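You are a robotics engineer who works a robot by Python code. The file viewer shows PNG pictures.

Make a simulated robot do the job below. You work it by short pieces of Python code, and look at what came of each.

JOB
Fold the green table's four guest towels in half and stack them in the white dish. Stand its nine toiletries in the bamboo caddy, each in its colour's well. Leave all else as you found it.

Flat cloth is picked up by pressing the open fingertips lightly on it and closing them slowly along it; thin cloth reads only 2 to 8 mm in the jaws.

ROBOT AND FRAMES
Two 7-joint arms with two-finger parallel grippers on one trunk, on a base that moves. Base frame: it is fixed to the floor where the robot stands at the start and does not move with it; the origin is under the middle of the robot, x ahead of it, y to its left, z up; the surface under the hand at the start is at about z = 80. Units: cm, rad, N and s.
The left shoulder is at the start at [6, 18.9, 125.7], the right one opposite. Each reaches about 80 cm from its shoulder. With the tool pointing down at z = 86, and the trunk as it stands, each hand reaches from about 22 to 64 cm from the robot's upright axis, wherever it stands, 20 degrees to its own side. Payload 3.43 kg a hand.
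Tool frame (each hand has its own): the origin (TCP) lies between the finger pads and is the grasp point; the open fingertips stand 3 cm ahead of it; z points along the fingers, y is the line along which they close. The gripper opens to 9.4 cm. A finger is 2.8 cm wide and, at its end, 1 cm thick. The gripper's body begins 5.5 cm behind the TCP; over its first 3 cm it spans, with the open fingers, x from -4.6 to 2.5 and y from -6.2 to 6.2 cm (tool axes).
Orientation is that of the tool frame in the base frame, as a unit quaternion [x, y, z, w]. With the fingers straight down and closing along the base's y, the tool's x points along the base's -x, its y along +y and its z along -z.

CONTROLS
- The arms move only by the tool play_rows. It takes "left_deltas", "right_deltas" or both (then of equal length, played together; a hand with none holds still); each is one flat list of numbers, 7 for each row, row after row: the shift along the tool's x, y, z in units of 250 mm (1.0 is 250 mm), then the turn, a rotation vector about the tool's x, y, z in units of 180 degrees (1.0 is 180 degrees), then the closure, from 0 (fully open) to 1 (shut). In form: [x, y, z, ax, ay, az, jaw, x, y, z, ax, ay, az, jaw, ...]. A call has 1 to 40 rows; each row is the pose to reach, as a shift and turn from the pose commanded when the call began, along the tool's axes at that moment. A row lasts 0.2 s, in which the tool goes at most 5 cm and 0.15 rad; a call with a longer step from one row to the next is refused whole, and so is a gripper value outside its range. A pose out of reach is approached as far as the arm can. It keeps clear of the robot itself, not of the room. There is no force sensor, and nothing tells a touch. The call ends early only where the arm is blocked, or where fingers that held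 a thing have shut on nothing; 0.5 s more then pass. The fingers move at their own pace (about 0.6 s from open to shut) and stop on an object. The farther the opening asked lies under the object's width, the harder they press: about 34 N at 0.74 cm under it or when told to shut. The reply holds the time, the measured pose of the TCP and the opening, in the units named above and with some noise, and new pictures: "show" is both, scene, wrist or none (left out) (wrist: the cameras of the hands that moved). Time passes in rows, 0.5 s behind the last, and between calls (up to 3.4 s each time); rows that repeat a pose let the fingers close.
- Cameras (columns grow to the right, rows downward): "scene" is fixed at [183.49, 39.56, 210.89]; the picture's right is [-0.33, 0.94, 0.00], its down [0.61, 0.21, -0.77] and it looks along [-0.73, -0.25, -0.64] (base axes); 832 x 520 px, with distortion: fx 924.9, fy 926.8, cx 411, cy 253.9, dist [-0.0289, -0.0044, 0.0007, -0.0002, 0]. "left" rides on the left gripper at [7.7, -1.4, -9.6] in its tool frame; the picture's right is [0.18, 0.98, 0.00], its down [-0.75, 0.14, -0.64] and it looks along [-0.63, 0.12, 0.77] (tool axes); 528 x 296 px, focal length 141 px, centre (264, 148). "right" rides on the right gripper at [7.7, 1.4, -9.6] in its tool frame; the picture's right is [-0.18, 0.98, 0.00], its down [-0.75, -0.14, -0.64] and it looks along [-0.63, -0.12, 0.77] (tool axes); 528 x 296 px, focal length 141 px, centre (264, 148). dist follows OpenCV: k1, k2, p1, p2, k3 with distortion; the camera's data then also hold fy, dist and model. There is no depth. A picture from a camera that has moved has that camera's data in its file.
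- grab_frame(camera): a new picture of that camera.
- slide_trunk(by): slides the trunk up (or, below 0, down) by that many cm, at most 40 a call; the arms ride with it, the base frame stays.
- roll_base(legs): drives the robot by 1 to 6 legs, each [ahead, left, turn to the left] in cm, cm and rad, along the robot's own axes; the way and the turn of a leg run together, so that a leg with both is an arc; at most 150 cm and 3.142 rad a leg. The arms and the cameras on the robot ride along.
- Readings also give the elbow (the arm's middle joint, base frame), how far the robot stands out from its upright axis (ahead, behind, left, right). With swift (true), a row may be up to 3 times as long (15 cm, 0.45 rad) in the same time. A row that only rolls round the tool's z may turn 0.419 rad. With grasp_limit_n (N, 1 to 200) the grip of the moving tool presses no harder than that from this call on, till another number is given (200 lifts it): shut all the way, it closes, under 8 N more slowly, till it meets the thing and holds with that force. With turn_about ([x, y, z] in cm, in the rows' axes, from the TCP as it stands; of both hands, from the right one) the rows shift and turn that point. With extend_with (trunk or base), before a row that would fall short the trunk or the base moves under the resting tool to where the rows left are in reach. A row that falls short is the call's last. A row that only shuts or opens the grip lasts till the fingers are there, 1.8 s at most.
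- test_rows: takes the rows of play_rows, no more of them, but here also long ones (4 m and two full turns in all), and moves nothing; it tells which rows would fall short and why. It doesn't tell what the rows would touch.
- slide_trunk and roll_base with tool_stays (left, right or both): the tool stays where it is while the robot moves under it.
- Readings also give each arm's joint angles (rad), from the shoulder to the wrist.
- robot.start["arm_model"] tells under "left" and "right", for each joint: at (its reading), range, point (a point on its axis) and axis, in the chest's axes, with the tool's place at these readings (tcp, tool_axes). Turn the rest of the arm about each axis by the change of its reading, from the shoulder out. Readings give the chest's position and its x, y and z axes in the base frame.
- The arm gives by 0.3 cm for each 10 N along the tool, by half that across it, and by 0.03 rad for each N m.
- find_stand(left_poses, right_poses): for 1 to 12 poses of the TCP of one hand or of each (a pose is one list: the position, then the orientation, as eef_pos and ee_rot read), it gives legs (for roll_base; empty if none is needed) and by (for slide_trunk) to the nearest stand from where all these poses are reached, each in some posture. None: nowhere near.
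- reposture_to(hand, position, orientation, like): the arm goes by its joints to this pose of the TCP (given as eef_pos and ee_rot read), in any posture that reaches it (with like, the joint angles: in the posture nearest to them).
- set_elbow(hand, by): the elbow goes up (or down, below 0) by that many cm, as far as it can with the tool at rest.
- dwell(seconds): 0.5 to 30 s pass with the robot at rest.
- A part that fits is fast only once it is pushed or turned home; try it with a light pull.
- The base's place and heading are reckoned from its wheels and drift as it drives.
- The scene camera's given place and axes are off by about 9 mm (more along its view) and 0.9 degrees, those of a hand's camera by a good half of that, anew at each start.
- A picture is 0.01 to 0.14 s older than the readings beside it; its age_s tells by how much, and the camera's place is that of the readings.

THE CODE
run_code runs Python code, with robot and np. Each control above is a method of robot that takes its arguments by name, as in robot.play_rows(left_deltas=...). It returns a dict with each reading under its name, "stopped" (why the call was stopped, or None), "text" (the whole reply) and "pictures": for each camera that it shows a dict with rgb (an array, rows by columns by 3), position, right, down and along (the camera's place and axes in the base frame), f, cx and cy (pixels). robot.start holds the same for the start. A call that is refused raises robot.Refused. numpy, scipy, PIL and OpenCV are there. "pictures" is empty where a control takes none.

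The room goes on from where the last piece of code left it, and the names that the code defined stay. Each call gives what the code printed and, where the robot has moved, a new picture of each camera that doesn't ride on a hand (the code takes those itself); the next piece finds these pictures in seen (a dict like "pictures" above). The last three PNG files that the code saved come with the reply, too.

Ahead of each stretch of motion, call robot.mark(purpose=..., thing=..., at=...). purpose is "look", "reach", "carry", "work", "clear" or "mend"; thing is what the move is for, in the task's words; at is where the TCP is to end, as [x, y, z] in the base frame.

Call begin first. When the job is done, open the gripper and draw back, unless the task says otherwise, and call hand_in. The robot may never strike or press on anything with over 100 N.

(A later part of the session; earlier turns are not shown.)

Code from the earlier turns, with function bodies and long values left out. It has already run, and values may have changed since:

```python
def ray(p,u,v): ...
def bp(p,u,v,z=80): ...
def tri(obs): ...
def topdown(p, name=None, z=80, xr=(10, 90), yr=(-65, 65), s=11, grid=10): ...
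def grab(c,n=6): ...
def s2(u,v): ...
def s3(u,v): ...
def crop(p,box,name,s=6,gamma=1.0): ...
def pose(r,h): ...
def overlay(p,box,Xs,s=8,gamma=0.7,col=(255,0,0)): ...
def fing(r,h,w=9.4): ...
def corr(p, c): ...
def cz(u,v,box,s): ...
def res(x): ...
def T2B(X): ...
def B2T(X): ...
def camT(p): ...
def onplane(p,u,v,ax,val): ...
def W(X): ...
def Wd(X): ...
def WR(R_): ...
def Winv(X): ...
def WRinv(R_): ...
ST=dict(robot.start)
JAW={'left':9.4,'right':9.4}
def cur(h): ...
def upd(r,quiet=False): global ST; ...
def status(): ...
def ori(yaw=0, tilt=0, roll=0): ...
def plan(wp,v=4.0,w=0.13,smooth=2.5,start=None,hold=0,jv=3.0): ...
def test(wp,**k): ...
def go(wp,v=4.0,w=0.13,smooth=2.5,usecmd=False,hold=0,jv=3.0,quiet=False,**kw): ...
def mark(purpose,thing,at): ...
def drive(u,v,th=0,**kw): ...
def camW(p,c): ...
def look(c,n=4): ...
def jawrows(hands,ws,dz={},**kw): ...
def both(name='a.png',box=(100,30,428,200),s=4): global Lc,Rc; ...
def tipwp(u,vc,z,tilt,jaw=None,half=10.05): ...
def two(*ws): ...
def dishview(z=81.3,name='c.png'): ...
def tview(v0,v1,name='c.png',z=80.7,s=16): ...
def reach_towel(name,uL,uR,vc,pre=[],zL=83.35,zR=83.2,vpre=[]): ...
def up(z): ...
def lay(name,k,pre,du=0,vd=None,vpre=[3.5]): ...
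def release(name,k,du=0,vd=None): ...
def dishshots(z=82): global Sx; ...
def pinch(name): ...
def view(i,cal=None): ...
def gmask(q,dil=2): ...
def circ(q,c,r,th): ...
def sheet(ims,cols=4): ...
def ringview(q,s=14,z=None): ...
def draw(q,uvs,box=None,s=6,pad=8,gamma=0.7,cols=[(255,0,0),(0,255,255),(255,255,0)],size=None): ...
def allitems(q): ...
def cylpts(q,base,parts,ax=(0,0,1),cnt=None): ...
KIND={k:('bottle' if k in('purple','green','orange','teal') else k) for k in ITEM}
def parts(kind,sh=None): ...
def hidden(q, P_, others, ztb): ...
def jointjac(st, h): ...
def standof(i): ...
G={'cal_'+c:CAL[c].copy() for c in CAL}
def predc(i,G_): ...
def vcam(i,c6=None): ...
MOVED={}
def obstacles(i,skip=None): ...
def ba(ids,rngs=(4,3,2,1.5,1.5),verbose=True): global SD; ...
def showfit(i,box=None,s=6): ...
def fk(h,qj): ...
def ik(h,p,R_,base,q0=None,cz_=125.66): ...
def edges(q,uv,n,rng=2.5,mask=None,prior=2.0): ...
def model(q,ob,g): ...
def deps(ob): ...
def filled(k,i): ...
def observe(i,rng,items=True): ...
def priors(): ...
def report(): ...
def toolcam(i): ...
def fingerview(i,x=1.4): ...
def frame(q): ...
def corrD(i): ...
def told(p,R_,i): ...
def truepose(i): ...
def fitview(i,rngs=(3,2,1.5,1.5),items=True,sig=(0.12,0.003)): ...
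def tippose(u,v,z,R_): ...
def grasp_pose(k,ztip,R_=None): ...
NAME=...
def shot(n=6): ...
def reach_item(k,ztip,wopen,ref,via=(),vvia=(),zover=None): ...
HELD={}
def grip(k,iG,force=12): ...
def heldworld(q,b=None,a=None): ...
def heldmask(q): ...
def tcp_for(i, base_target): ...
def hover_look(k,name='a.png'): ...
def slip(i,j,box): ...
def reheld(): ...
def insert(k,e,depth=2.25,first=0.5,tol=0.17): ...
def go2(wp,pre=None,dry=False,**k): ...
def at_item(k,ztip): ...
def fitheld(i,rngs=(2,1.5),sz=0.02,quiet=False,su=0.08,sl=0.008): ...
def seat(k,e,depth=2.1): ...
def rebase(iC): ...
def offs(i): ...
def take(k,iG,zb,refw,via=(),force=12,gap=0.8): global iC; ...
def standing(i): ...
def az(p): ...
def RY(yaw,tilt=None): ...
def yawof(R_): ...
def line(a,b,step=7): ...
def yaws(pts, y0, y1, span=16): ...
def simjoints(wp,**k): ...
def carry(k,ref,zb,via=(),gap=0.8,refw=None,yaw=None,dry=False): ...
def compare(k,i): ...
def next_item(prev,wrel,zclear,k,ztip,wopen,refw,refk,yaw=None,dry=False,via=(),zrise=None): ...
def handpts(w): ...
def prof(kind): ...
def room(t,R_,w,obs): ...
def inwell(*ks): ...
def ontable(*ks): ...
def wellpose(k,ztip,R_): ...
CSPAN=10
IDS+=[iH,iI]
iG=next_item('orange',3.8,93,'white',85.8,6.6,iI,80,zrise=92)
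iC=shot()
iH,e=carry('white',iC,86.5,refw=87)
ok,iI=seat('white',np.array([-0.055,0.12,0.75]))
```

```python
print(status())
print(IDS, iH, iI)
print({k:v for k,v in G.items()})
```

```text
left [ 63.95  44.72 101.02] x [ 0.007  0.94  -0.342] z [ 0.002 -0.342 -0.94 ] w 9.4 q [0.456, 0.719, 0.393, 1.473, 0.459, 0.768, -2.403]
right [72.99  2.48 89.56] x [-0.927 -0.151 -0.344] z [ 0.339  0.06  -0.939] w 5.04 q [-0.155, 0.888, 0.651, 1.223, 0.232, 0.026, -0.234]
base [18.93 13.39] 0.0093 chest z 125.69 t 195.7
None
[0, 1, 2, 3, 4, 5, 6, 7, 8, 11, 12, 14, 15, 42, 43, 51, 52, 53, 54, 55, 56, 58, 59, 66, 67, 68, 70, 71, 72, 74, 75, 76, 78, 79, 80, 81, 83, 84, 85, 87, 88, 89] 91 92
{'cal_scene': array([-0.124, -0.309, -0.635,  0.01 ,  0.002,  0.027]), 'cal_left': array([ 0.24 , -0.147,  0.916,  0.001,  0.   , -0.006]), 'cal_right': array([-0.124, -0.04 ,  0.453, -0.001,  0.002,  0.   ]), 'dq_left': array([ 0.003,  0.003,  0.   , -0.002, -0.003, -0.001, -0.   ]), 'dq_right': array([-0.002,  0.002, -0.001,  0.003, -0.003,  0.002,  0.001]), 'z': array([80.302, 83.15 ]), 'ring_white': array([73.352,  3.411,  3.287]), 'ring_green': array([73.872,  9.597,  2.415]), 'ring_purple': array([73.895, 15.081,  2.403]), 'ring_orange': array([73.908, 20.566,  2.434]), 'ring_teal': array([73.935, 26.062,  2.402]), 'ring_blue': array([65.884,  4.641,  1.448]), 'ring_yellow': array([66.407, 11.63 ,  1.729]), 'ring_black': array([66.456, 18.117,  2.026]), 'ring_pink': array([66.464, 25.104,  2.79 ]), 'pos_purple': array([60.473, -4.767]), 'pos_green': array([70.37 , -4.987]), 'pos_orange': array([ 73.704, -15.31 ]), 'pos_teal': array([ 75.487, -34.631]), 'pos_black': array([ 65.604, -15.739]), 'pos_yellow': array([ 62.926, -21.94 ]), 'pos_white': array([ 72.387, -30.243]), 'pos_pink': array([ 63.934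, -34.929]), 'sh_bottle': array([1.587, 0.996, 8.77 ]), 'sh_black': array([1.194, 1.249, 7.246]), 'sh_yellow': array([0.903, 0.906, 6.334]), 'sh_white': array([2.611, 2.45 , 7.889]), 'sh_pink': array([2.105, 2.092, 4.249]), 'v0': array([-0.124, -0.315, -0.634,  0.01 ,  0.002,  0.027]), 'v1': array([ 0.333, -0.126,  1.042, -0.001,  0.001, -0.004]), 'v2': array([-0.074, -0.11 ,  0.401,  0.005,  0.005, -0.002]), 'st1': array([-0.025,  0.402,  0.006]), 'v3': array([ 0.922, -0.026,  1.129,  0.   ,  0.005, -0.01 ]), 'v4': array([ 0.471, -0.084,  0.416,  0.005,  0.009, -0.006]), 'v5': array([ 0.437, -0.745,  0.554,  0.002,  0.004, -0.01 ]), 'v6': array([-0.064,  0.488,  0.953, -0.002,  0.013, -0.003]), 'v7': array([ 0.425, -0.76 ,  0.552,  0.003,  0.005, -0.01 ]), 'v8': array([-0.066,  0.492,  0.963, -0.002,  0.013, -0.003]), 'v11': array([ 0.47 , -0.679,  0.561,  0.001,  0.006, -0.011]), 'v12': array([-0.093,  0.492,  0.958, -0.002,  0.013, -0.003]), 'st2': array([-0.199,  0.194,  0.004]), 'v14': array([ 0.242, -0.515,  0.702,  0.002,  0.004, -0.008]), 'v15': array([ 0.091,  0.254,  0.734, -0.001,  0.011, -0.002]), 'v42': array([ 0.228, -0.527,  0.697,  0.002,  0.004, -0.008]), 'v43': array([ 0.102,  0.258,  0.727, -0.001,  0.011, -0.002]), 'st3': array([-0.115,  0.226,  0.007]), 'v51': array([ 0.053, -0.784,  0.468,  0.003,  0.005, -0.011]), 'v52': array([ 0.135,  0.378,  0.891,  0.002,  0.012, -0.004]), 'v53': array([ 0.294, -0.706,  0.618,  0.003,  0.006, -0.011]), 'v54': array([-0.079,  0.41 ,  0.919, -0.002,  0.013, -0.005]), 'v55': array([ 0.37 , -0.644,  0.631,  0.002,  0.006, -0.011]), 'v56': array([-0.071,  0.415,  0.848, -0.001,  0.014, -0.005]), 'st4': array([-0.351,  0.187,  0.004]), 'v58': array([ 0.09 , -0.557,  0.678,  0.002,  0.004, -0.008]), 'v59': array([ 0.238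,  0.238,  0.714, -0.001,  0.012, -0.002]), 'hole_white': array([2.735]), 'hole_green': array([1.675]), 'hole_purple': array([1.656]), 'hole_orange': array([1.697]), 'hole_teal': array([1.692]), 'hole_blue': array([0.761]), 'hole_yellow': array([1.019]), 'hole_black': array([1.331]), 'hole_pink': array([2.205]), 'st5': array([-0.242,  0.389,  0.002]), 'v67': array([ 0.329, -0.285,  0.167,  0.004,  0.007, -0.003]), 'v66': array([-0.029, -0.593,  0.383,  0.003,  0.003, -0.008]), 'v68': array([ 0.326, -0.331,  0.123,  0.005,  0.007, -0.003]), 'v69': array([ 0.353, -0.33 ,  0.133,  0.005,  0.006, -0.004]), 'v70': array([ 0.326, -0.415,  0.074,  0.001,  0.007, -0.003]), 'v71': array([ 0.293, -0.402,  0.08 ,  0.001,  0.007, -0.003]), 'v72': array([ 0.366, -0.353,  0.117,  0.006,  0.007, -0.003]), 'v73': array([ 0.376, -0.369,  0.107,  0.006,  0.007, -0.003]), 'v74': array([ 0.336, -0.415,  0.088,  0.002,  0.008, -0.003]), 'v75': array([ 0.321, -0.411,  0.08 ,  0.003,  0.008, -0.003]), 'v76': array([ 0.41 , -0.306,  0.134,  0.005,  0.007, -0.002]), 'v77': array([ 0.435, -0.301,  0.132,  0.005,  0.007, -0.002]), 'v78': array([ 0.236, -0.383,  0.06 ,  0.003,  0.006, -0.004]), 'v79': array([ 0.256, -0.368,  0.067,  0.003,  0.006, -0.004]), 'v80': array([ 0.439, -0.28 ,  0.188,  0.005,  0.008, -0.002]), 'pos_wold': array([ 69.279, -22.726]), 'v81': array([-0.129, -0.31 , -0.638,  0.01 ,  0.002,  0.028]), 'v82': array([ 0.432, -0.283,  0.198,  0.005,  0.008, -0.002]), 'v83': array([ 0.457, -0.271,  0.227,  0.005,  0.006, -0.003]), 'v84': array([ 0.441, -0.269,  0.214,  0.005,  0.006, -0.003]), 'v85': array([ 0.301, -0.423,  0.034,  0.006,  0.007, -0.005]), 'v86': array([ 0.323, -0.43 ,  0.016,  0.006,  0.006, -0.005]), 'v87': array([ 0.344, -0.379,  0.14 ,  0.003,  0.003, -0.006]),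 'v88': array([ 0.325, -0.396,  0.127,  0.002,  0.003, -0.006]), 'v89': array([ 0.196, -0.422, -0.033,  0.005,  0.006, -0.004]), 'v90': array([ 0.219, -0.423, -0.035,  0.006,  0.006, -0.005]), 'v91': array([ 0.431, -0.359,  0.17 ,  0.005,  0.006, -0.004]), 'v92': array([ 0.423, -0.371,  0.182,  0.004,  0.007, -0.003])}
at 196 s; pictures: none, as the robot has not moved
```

```python
IDS+=[iH,iI]
print(az(G['pos_teal']))
for y in (-5,-8,-12):
    R1=RY(y); p=grasp_pose('teal',84.5,R1)
    print(y,p,room(p,R1,4.3,ontable('pink')))
    print(test({'right':[(*told(p,R1,89),4.3)]}))
j0=JAW['right']
next_item('white',5.8,93,'teal',84.5,4.3,iI,89,yaw=-8,zrise=92,dry=True)
JAW['right']=j0
```

```text
-30.313129572739513
-5 [ 74.863 -34.576  87.319] {'board': 1.13}
12 rows: every row is in reach
{'stopped': None, 'text': 'every row is in reach', 'every row is in reach': '', 'pictures': {}}
-8 [ 74.867 -34.544  87.319] {'board': 0.97}
12 rows: every row is in reach
{'stopped': None, 'text': 'every row is in reach', 'every row is in reach': '', 'pictures': {}}
-12 [ 74.875 -34.501  87.319] {'board': 0.77}
12 rows: every row is in reach
{'stopped': None, 'text': 'every row is in reach', 'every row is in reach': '', 'pictures': {}}
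q5 [ 0.22  0.19  0.05 -0.01 -0.02 -0.01 -0.01 -0.    0.03  0.1   0.2   0.27  0.31  0.33  0.34  0.35  0.35  0.35  0.35]
q6 [0.03 0.02 0.03 0.05 0.06 0.08 0.1  0.13 0.16 0.21 0.27 0.35 0.43 0.46 0.46 0.45 0.44 0.45 0.45]
at 196 s; pictures: scene
```

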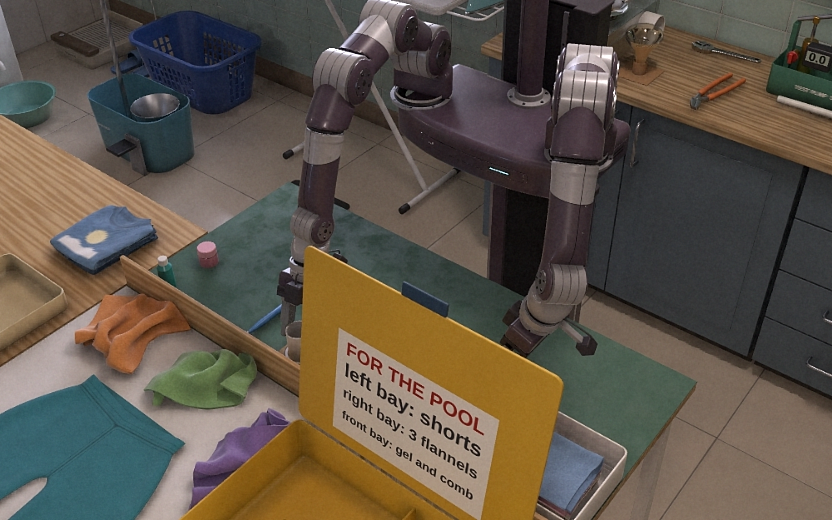

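```python
iG=next_item('white',5.8,93,'teal',84.5,4.3,iI,89,yaw=-8,zrise=92)
print(iG); status()
```

```text
left [ 64.02  44.72 100.98] x [ 0.007  0.94  -0.342] z [ 0.002 -0.342 -0.94 ] w 9.4 q [0.456, 0.719, 0.393, 1.473, 0.459, 0.768, -2.403]
right [72.91  2.57 94.84] x [-0.924 -0.151 -0.35 ] z [ 0.346  0.056 -0.937] w 5.84 q [-0.161, 0.916, 0.255, 1.614, 0.106, -0.007, -0.105]
base [18.93 13.38] 0.0093 chest z 125.68 t 197.6
left [ 64.02  44.57 101.06] x [ 0.007  0.94  -0.342] z [ 0.002 -0.342 -0.94 ] w 9.4 q [0.456, 0.709, 0.429, 1.447, 0.459, 0.77, -2.403]
right [ 75.23 -35.23  87.57] x [-0.928  0.136 -0.346] z [ 0.342 -0.052 -0.938] w 4.24 q [0.592, 1.536, -0.131, 1.052, 0.4, 0.389, -0.791]
base [18.93 13.39] 0.0093 chest z 125.94 t 202.1
view 93 [ 0.016 -0.026 -0.019  0.001  0.001  0.001]
item in tool [ 0.124 -0.093  1.859] z [80.3   83.147]
93
left [ 64.02  44.57 101.06] x [ 0.007  0.94  -0.342] z [ 0.002 -0.342 -0.94 ] w 9.4 q [0.456, 0.709, 0.429, 1.447, 0.459, 0.77, -2.403]
right [ 75.23 -35.23  87.57] x [-0.928  0.136 -0.346] z [ 0.342 -0.052 -0.938] w 4.24 q [0.592, 1.536, -0.131, 1.052, 0.4, 0.389, -0.791]
base [18.93 13.39] 0.0093 chest z 125.94 t 202.1
at 202 s; pictures: scene, a.png
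```

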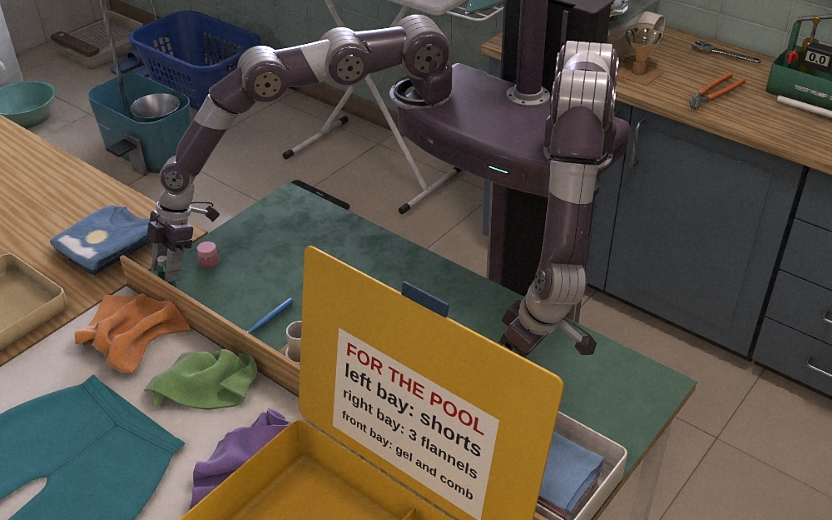

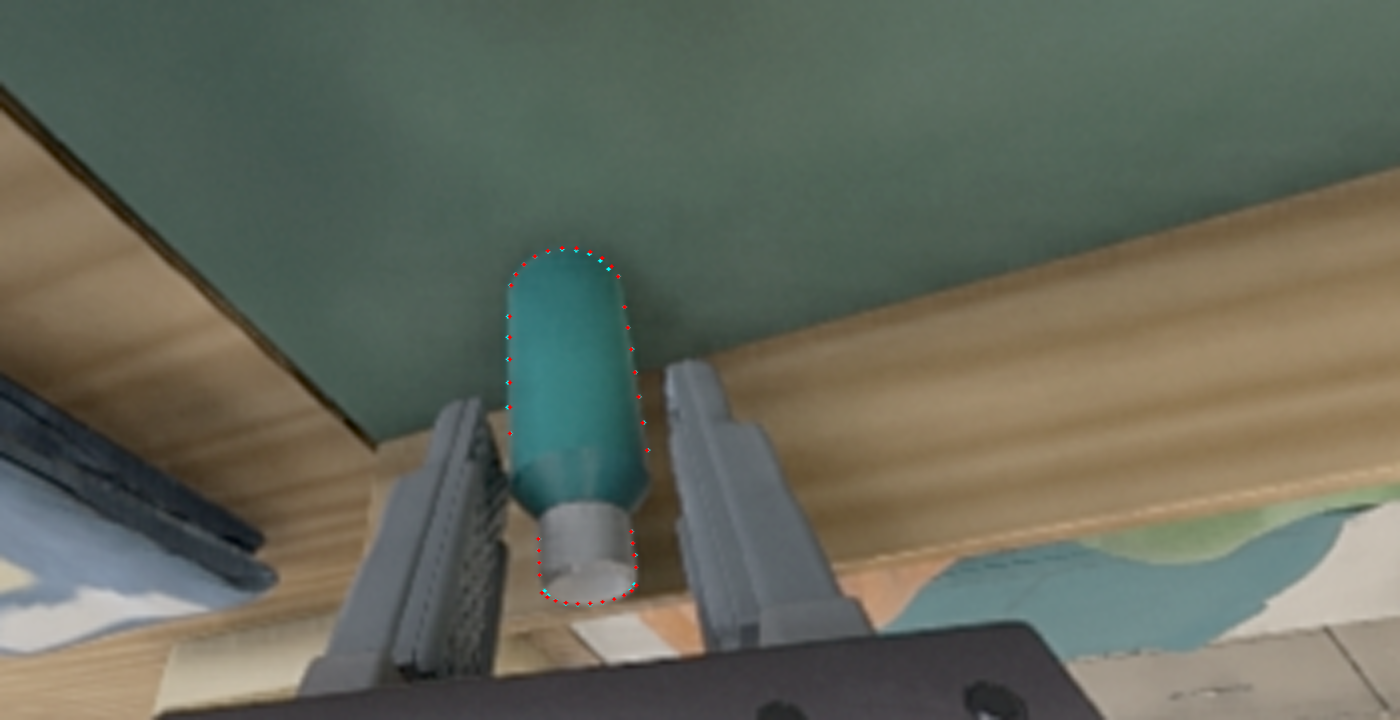

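```python
k='teal'
HELD.clear(); grip(k,iG,12); iC=shot(); print(fitview(iC)); rebase(iC)
print(az(G['ring_teal'][:2]))
carry(k,iC,92,refw=87,yaw=10,dry=True)
for y in (10,15,20,25):
    R1=RY(y); t,R_=truepose(iC); b,a=heldworld(vcam(iC)); off=R_.inv().apply(b-t)
    p=np.array([*G['ring_teal'][:2],G['z'][1]-2.1])-R1.apply(off)
    print(y,p,room(p,R1,3.8,inwell('orange','black')))
```

```text
width 3.12
[0. 0. 0. 0. 0. 0.]
held shift/lean [-0.001  0.047  0.001 -0.     0.008] {'b0': (11, 0.06), 's0': (8, -0.39), 's1': (8, -0.06), 't1': (11, 0.11)}
32.042772530337764
q5 [ 0.38  0.38  0.38  0.37  0.34  0.32  0.27  0.2   0.12  0.06  0.05  0.05  0.06  0.06  0.06  0.05  0.04  0.03 -0.01 -0.09 -0.19 -0.28 -0.33 -0.35 -0.37 -0.39
 -0.4  -0.4  -0.4 ]
q6 [0.4  0.4  0.41 0.42 0.43 0.4  0.33 0.26 0.21 0.17 0.13 0.11 0.09 0.09 0.09 0.09 0.11 0.13 0.16 0.2  0.25 0.32 0.39 0.42 0.4  0.39 0.38 0.37 0.37]
10 [73.386 25.977 88.193] {'orange': 0.63, 'board': 2.4, 'caddy': 1.75}
15 [73.396 25.929 88.193] {'orange': 0.46, 'board': 2.18, 'caddy': 1.75}
20 [73.41  25.882 88.193] {'orange': 0.28, 'board': 1.99, 'caddy': 1.75}
25 [73.428 25.837 88.193] {'orange': 0.19, 'board': 1.81, 'caddy': 1.75}
at 203 s; pictures: scene
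```

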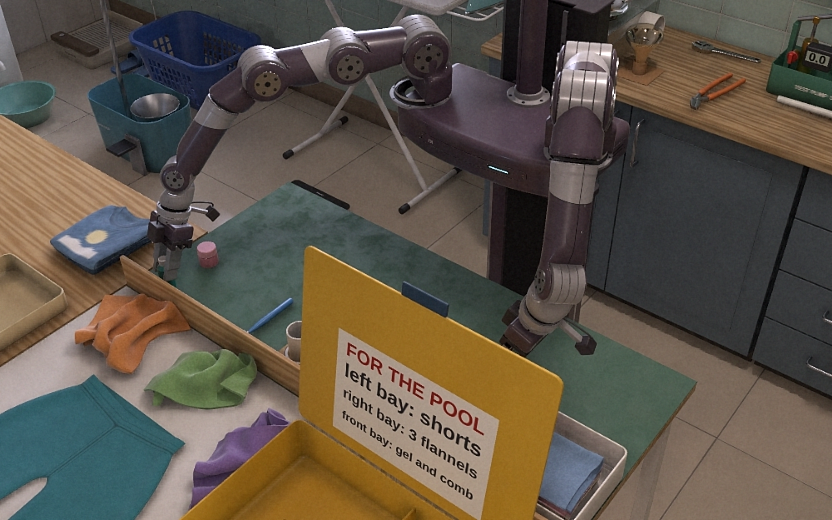

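```python
iH,e=carry(k,iC,92.3,refw=87,yaw=10)
if iH is not None: compare(k,iH)
```

```text
left [ 64.01  44.73 101.04] x [ 0.007  0.94  -0.342] z [ 0.002 -0.342 -0.94 ] w 9.4 q [0.454, 0.707, 0.429, 1.447, 0.459, 0.768, -2.402]
right [73.66 25.48 91.26] x [-0.922 -0.164 -0.35 ] z [ 0.344  0.062 -0.937] w 3.11 q [-0.614, 1.326, 0.019, 1.14, -0.442, 0.358, 0.833]
base [18.93 13.39] 0.0093 chest z 125.94 t 210.1
view 95 [-0.038 -0.02  -0.     0.    -0.001  0.   ]
held shift/lean [-0.024 -0.02  -0.004  0.     0.002] {'b0': (11, -0.06), 's0': (8, -0.11), 's1': (8, 0.17), 't1': (11, 0.24)}
base - well [-0.215 -0.103  0.793] axis [-0.008  0.01   1.   ]
as gripped [-0.192 -0.084  0.796]
at 210 s; pictures: scene, a.png, b.png
```

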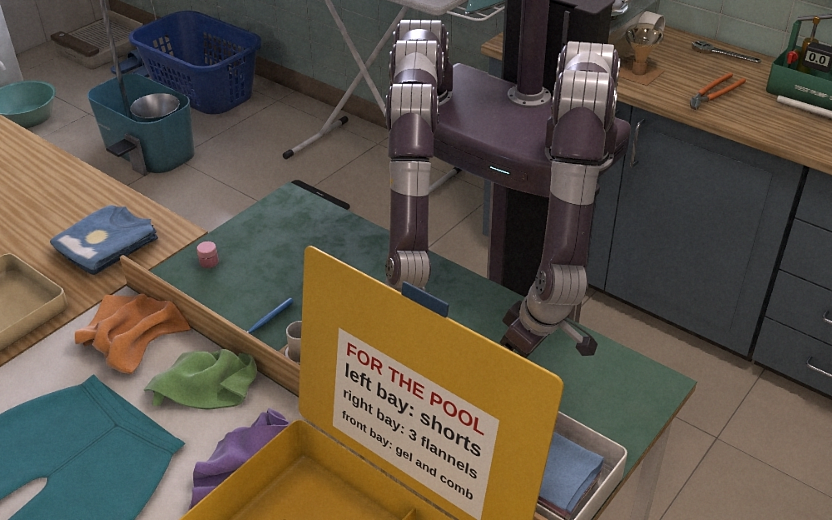

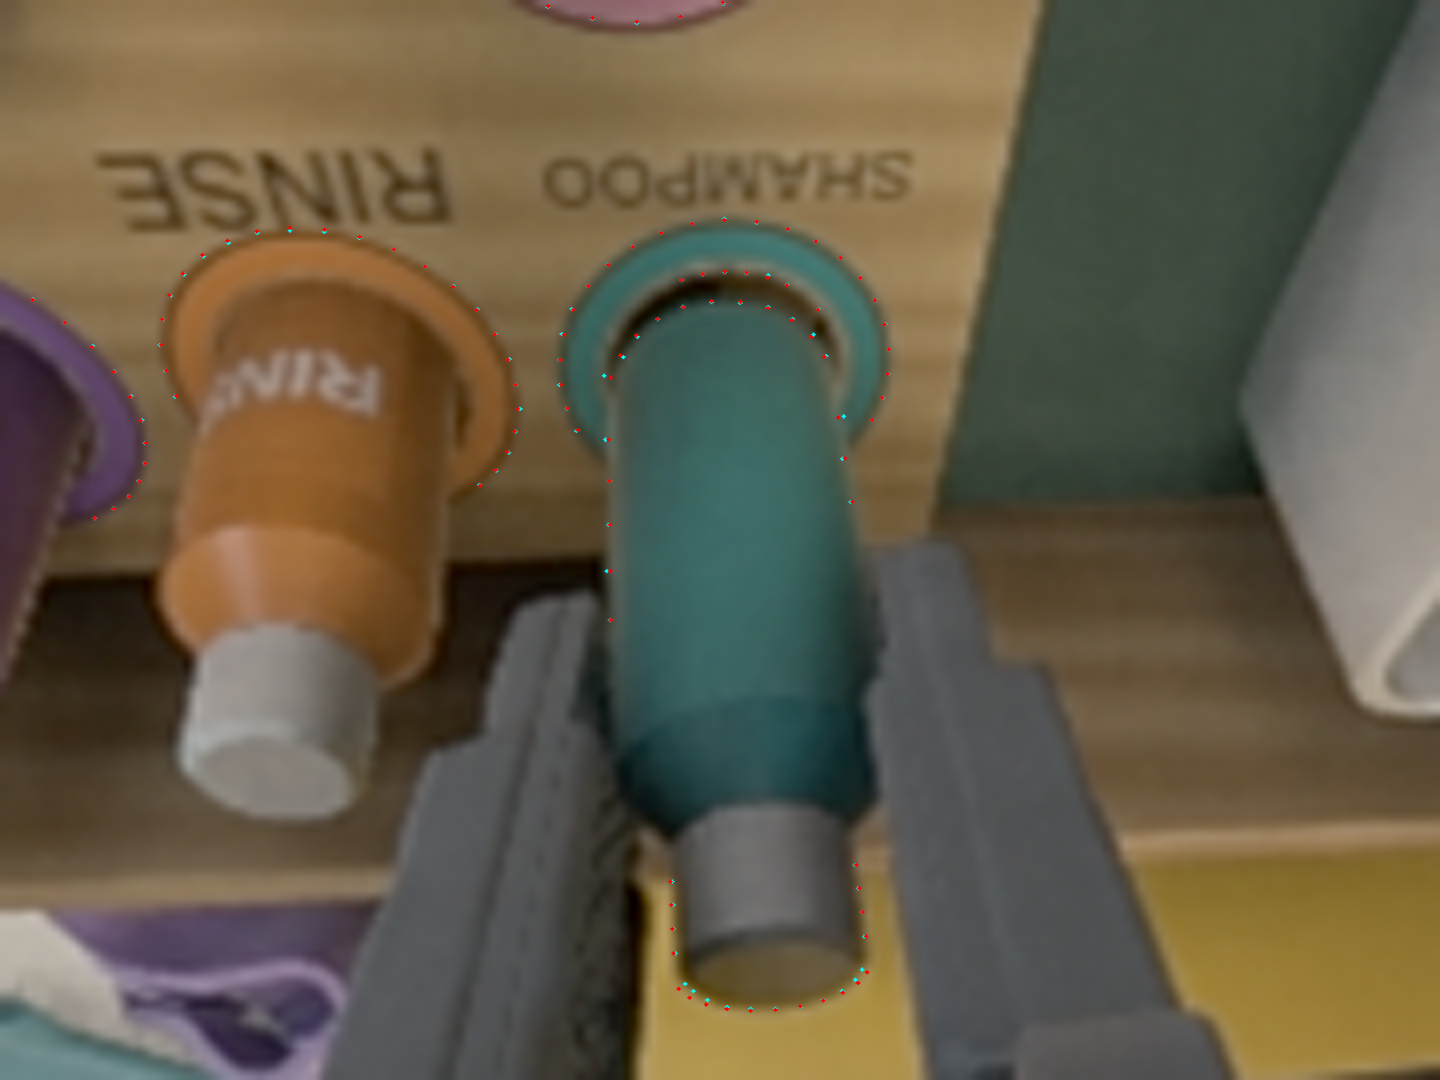

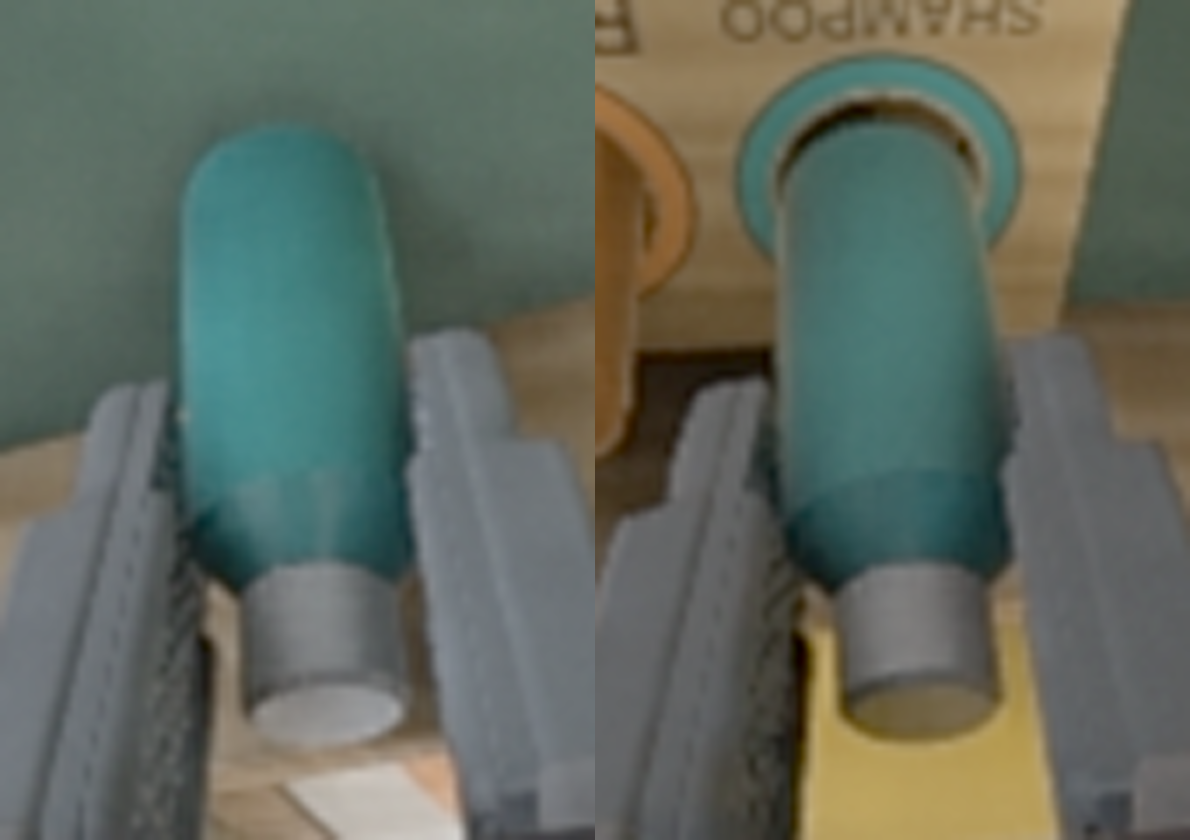

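```python
ok,iI=seat(k,e); status()
```

```text
lag 1 [ 0.035 -0.03   0.003]
lag 2 [ 0.05  -0.014  0.033]
True
view 96 [-0.025 -0.023 -0.009  0.    -0.001  0.   ]
held shift/lean [-0.027 -0.017 -0.002 -0.001  0.001] {'s0': (4, -0.36), 's1': (8, 0.07), 't1': (11, 0.11)}
base - well [ 0.018 -0.007 -2.061] axis [-0.01   0.009  1.   ]
left [ 64.01  44.73 101.04] x [ 0.007  0.94  -0.342] z [ 0.002 -0.342 -0.94 ] w 9.4 q [0.454, 0.707, 0.429, 1.447, 0.459, 0.768, -2.402]
right [73.92 25.57 88.4 ] x [-0.922 -0.164 -0.35 ] z [ 0.344  0.062 -0.937] w 3.11 q [-0.613, 1.421, 0.014, 1.052, -0.44, 0.358, 0.831]
base [18.93 13.39] 0.0093 chest z 125.94 t 212.2
at 212 s; pictures: scene, a.png
```

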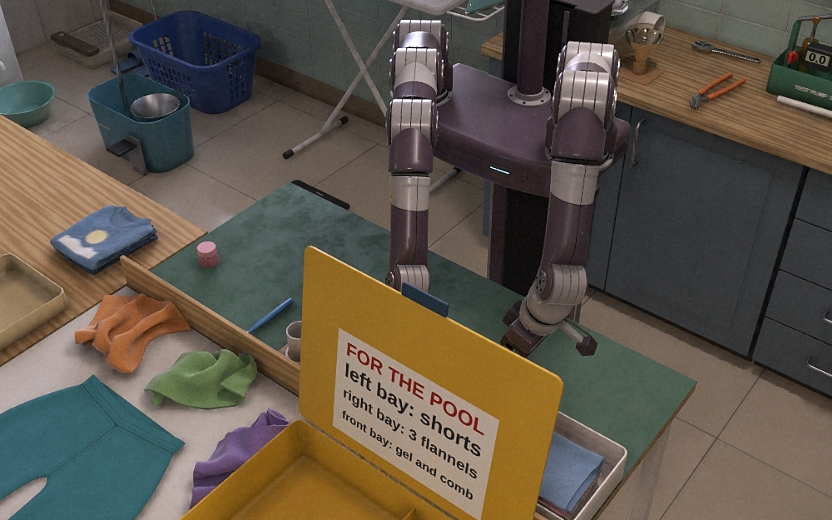

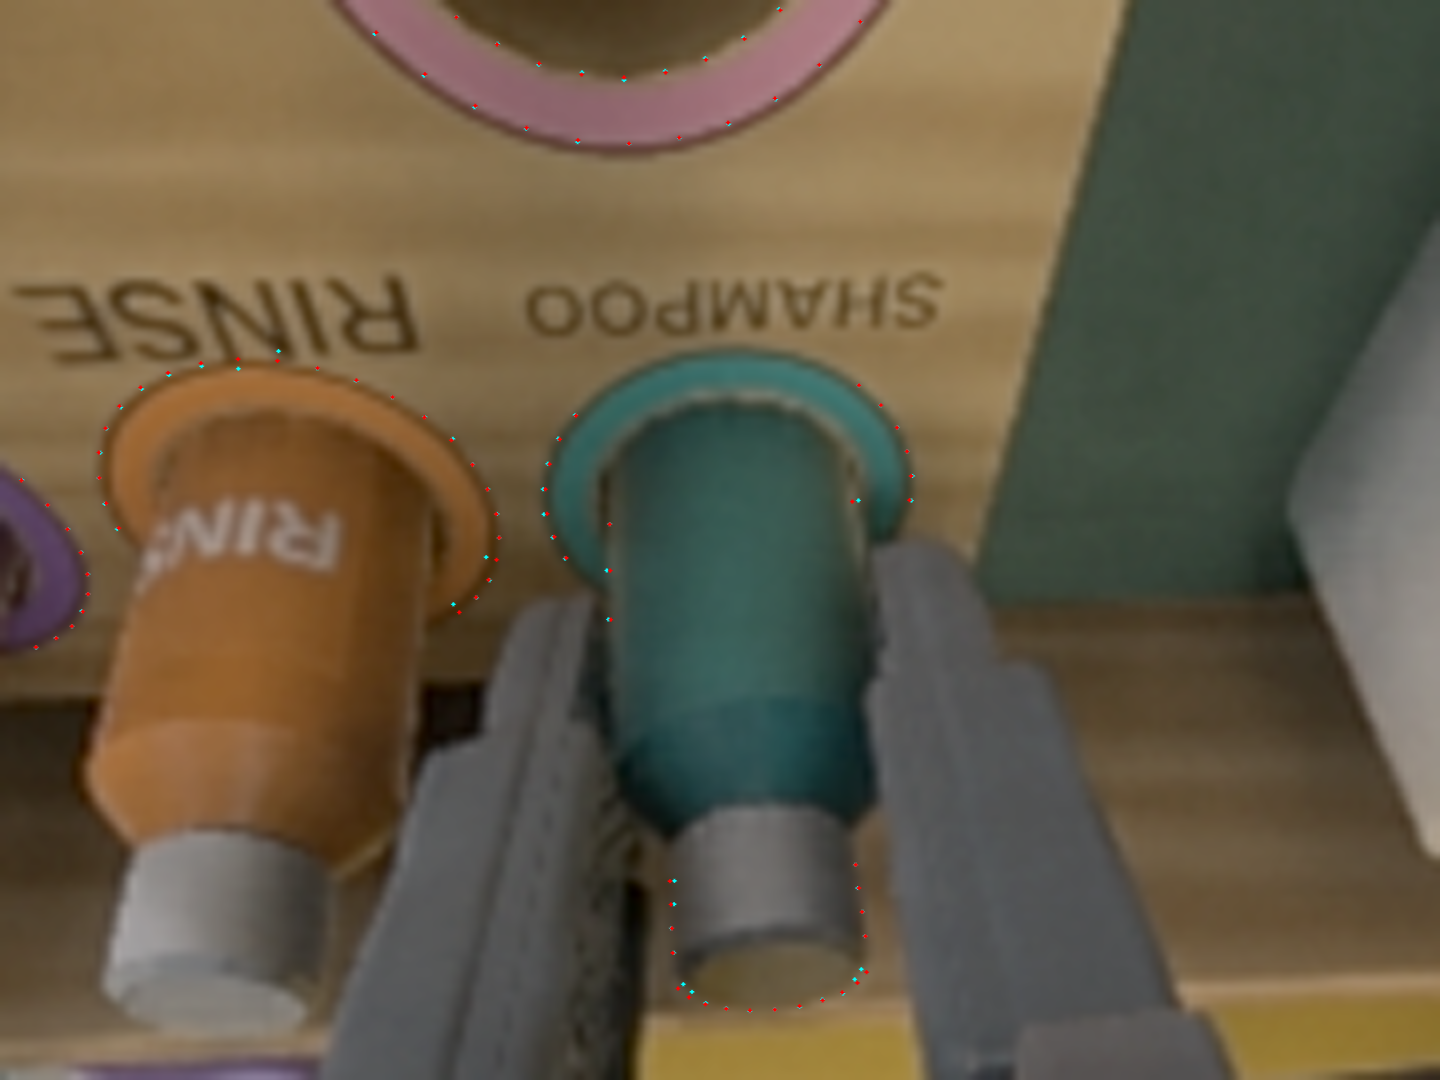

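```python
IDS+=[iH,iI]
j0=JAW['right']
print(az(G['pos_pink']))
for via in [(),[(74,-5),(71,-22)],[(75,-5),(72,-24)]]:
    next_item('teal',3.8,93,'pink',83.35,5.6,iI,89,zrise=92,dry=True,via=via)
JAW['right']=j0
```

```text
-37.371361220441365
q5 [-0.42 -0.42 -0.4  -0.36 -0.31 -0.34  0.16  0.05  0.03  0.02  0.01  0.01  0.01  0.    0.   -0.   -0.01 -0.02 -0.04 -0.06 -0.04 -0.02 -0.01 -0.01 -0.01 -0.01]
q6 [ 0.35  0.3   0.23  0.17  0.1   0.04 -0.03 -0.07 -0.11 -0.15 -0.17 -0.19 -0.19 -0.19 -0.18 -0.16 -0.13 -0.09 -0.05 -0.03 -0.03 -0.06 -0.08 -0.09 -0.09 -0.1 ]
q5 [-0.41 -0.41 -0.37 -0.3  -0.2  -0.1  -0.05 -0.08 -0.13 -0.16 -0.18 -0.19 -0.19 -0.19 -0.18 -0.18 -0.18 -0.18 -0.2  -0.2  -0.16 -0.04 -0.02 -0.02 -0.02 -0.02]
q6 [ 0.35  0.31  0.26  0.2   0.15  0.1   0.06  0.04  0.02  0.01  0.01  0.01  0.01  0.    0.    0.   -0.   -0.   -0.01 -0.01 -0.01 -0.03 -0.05 -0.06 -0.07 -0.07]
q5 [-0.41 -0.41 -0.37 -0.3  -0.19 -0.1  -0.04 -0.05 -0.06 -0.07 -0.07 -0.08 -0.09 -0.07 -0.02 -0.   -0.    0.    0.02  0.06  0.1  -0.06 -0.03 -0.02 -0.01 -0.01
 -0.01]
q6 [ 0.36  0.31  0.26  0.21  0.17  0.12  0.09  0.06  0.05  0.04  0.03  0.02  0.02  0.01  0.02  0.03  0.04  0.03  0.02  0.01  0.01 -0.02 -0.04 -0.06 -0.07 -0.08
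 -0.08]
at 212 s; pictures: none, as the robot has not moved
```

```python
def next_item2(prev,wrel,zclear,k,ztip,wopen,refw,refk,t0,t1,yaw=None,dry=False,via=(),zrise=None):
    t,R_=truepose(refw); tip=t+R_.apply([0,0,3]); R0=RY(yawof(R_),t0); JAW['right']=wrel
    y1=az(G['pos_'+k]) if yaw is None else yaw; R1=RY(y1,t1); p=grasp_pose(k,ztip,R1); tip1=p+R1.apply([0,0,3])
    top=np.array([tip[0],tip[1],zrise or zclear])
    if not dry:
        MOVED[prev]=(MOVED[prev][0],refw)
        mark('clear',NAME[prev],top-R0.apply([0,0,3]))
        r=go2({'right':[(*told(a-R0.apply([0,0,3]),R0,refw),wrel) for a in(tip+[0,0,1.0],top)]},pre=wrel,v=[1.5,3],smooth=1.5)
        if r is None or r['stopped']: return None
    pts=[top]; v=[]
    for a_ in list(via)+[tip1[:2]]:
        L_=line(pts[-1],[*a_,zclear]); pts+=L_; v+=[3.5]*len(L_)
    pts+=[tip1+[0,0,1.0],tip1]; v+=[2.3,1.0]
    Y=yaws(pts,yawof(R_),y1,span=CSPAN)
    s=np.r_[0,np.cumsum([np.linalg.norm((b-a)[:2]) for a,b in zip(pts[:-1],pts[1:])])]
    T=np.interp(s,[5,26],[t0,t1])
    wp={'right':[(*told(a-RY(y,tl).apply([0,0,3]),RY(y,tl),refk),wopen) for a,y,tl in zip(pts[1:],Y[1:],T[1:])]}
    if dry: simjoints(wp,v=v); print(test(wp)['text']); return
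    mark('reach',NAME[k],p)
    r=go2(wp,v=v,smooth=2.5)
    if r is None or r['stopped']: return None
    return at_item(k,ztip)
j0=JAW['right']
for t1,via in [(5,()),(5,[(71,-5)]),(0,())]:
    next_item2('teal',3.8,93,'pink',83.3,5.6,iI,89,20,t1,zrise=92,dry=True,via=via)
JAW['right']=j0
for t1 in (5,0):
  for y in (25,30,35):
    R1=RY(y,t1); p=grasp_pose('pink',83.3,R1)-[*G['pos_pink'],G['z'][0]]+[*G['ring_pink'][:2],G['z'][1]-2.1]
    print(t1,y,p,room(p,R1,4.9,inwell('orange','black','teal')))
print(az(G['ring_pink'][:2]), prof(KIND['pink']))
```

```text
q5 [-0.41 -0.4  -0.35 -0.24 -0.11 -0.04 -0.01 -0.   -0.   -0.   -0.   -0.   -0.   -0.    0.    0.    0.    0.    0.    0.    0.    0.    0.    0.    0.    0.  ]
q6 [0.35 0.31 0.25 0.22 0.22 0.23 0.26 0.28 0.31 0.32 0.31 0.3  0.29 0.29 0.31 0.33 0.35 0.39 0.43 0.46 0.45 0.43 0.41 0.4  0.4  0.4 ]
22 rows: every row is in reach
every row is in reach
q5 [-0.41 -0.4  -0.35 -0.24 -0.11 -0.03 -0.01 -0.   -0.   -0.   -0.   -0.   -0.   -0.    0.    0.    0.    0.    0.    0.    0.    0.    0.    0.    0.    0.  ]
q6 [0.35 0.31 0.26 0.24 0.24 0.26 0.29 0.33 0.36 0.38 0.37 0.36 0.35 0.34 0.34 0.36 0.38 0.41 0.44 0.46 0.46 0.43 0.42 0.41 0.4  0.4 ]
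22 rows: every row is in reach
every row is in reach
q5 [-0.41 -0.39 -0.33 -0.21 -0.09 -0.02 -0.   -0.   -0.   -0.   -0.   -0.   -0.    0.    0.    0.    0.    0.    0.    0.    0.    0.    0.    0.    0.    0.  ]
q6 [0.35 0.31 0.26 0.24 0.26 0.3  0.35 0.4  0.44 0.47 0.47 0.45 0.45 0.45 0.46 0.48 0.51 0.55 0.59 0.62 0.62 0.6  0.58 0.57 0.57 0.57]
22 rows: every row is in reach
every row is in reach
5 25 [66.318 25.034 87.035] {'black': 1.47, 'caddy': 0.78}
5 30 [66.325 25.022 87.035] {'black': 1.54, 'caddy': 0.78}
5 35 [66.333 25.009 87.035] {'black': 1.69, 'caddy': 0.78}
0 25 [66.468 25.104 87.046] {'black': 1.61, 'caddy': 0.9}
0 30 [66.468 25.104 87.046] {'black': 1.73, 'caddy': 0.9}
0 35 [66.468 25.104 87.046] {'black': 1.92, 'caddy': 0.9}
35.549230046708466 (array([2.105, 2.105, 2.105, 2.105, 2.105, 2.105, 2.105, 2.105, 2.105, 2.105, 2.105, 2.105, 2.105, 2.105, 2.105, 2.105, 2.105, 2.105, 2.105, 2.105, 2.105,
       2.105, 2.105, 2.105, 2.105, 2.105, 2.105, 2.105, 2.105, 2.105, 2.105, 2.105, 2.105, 2.105, 2.105, 2.105, 2.105, 2.105, 2.105, 2.105]), array([0.   , 0.109, 0.218, 0.327, 0.436, 0.545, 0.654, 0.762, 0.871, 0.98 , 1.089, 1.198, 1.307, 1.416, 1.525, 1.634, 1.743, 1.852, 1.961, 2.07 , 2.178,
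       2.287, 2.396, 2.505, 2.614, 2.723, 2.832, 2.941, 3.05 , 3.159, 3.268, 3.377, 3.486, 3.594, 3.703, 3.812, 3.921, 4.03 , 4.139, 4.248]))
at 212 s; pictures: scene
```

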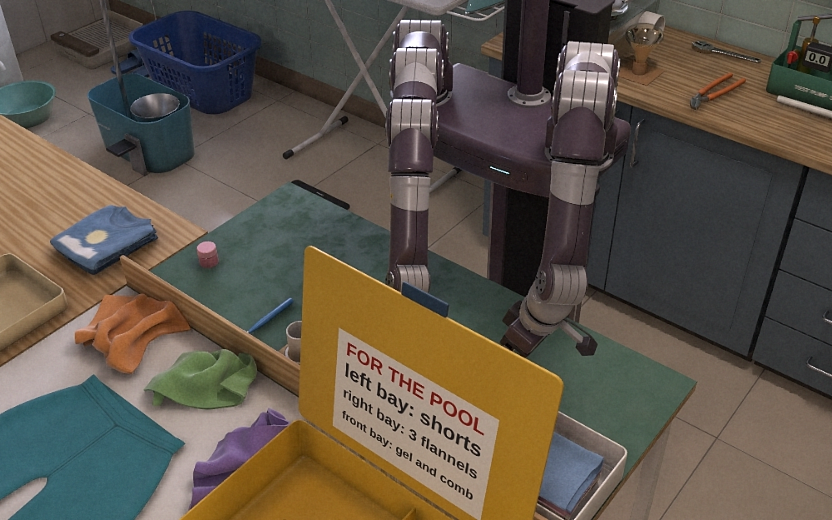

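```python
iG=next_item2('teal',3.8,93,'pink',83.1,5.6,iI,89,20,5,zrise=92)
TILT=5
print(iG)
```

```text
left [ 64.01  44.73 101.04] x [ 0.007  0.94  -0.342] z [ 0.002 -0.342 -0.94 ] w 9.4 q [0.454, 0.709, 0.429, 1.447, 0.459, 0.768, -2.402]
right [73.92 25.5  95.07] x [-0.924 -0.161 -0.346] z [ 0.339  0.066 -0.938] w 3.81 q [-0.609, 1.232, 0.017, 1.196, -0.372, 0.394, 0.759]
base [18.93 13.39] 0.0093 chest z 125.94 t 214.0
left [ 63.98  44.57 101.06] x [ 0.007  0.94  -0.342] z [ 0.002 -0.342 -0.94 ] w 9.4 q [0.456, 0.71, 0.429, 1.445, 0.457, 0.77, -2.402]
right [ 63.97 -35.5   86.09] x [-0.787  0.61  -0.093] z [ 0.077 -0.052 -0.996] w 5.57 q [0.663, 1.306, 0.126, 1.222, 0.016, 0.394, -0.014]
base [18.93 13.39] 0.0093 chest z 125.97 t 220.1
view 97 [-0.015 -0.005 -0.039  0.    -0.    -0.   ]
item in tool [-0.107  0.021  1.796] z [80.294 83.139]
97
at 220 s; pictures: scene, a.png
```

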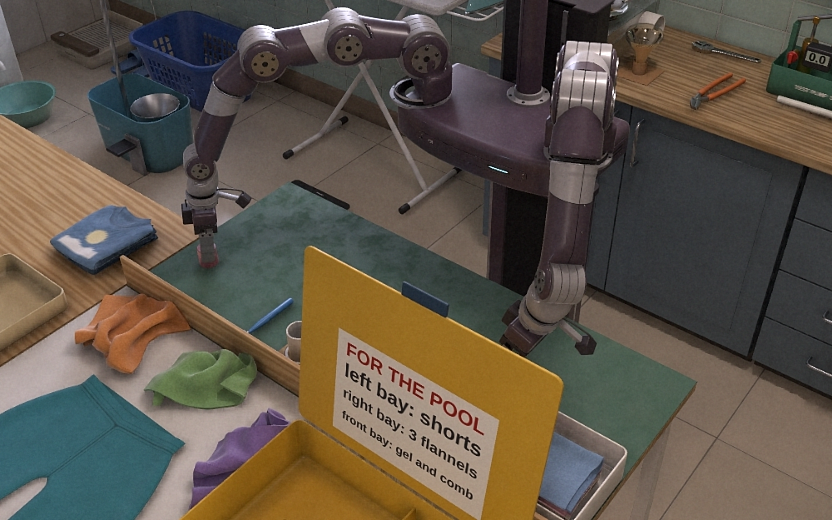

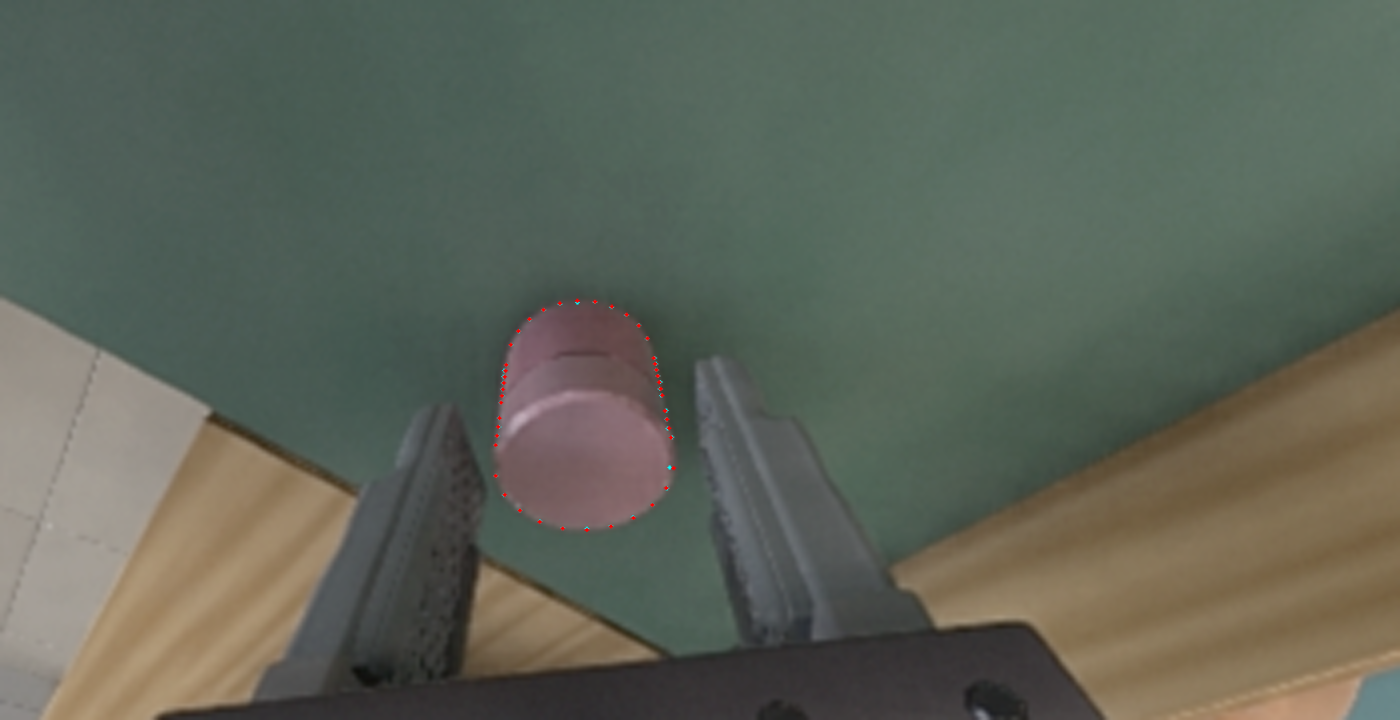

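```python
k='pink'
HELD.clear(); grip(k,iG,12); iC=shot(); print(fitview(iC)); rebase(iC)
carry(k,iC,90.6,refw=95,dry=True)
w=ST['right_gripper_width']
if 3.9<w<4.4:
    iH,e=carry(k,iC,90.6,refw=78)
    if iH is not None: compare(k,iH)
```

```text
width 4.07
[0. 0. 0. 0. 0. 0.]
held shift/lean [ 0.054  0.049 -0.    -0.    -0.   ] {'b0': (11, 0.02), 's0': (8, -0.05), 't1': (8, 0.22)}
q5 [0.   0.   0.   0.   0.   0.01 0.01 0.02 0.02 0.03 0.03 0.03 0.03 0.03 0.03 0.02 0.02 0.02 0.01 0.01 0.01 0.01 0.01 0.01 0.01 0.01 0.01 0.01]
q6 [0.4  0.41 0.43 0.45 0.46 0.44 0.39 0.34 0.3  0.26 0.24 0.22 0.21 0.21 0.22 0.24 0.26 0.3  0.34 0.38 0.44 0.5  0.54 0.54 0.52 0.51 0.5  0.5 ]
left [ 64.01  44.71 101.02] x [ 0.007  0.94  -0.342] z [ 0.002 -0.342 -0.94 ] w 9.4 q [0.454, 0.709, 0.429, 1.447, 0.459, 0.768, -2.402]
right [66.76 24.34 89.79] x [-0.815 -0.572 -0.092] z [ 0.077  0.052 -0.996] w 4.07 q [-0.614, 1.229, 0.157, 1.162, -0.003, 0.497, 0.009]
base [18.93 13.39] 0.0093 chest z 125.95 t 228.2
view 99 [ 0.032  0.022 -0.007  0.001 -0.     0.001]
held shift/lean [-0.015 -0.002 -0.001 -0.    -0.001] {'b0': (11, -0.05), 's0': (12, 0.09), 's1': (1, -0.04), 't1': (8, 0.07)}
base - well [ 0.044 -0.133  0.887] axis [0.001 0.003 1.   ]
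as gripped [ 0.059 -0.131  0.888]
at 228 s; pictures: scene, a.png, b.png
```

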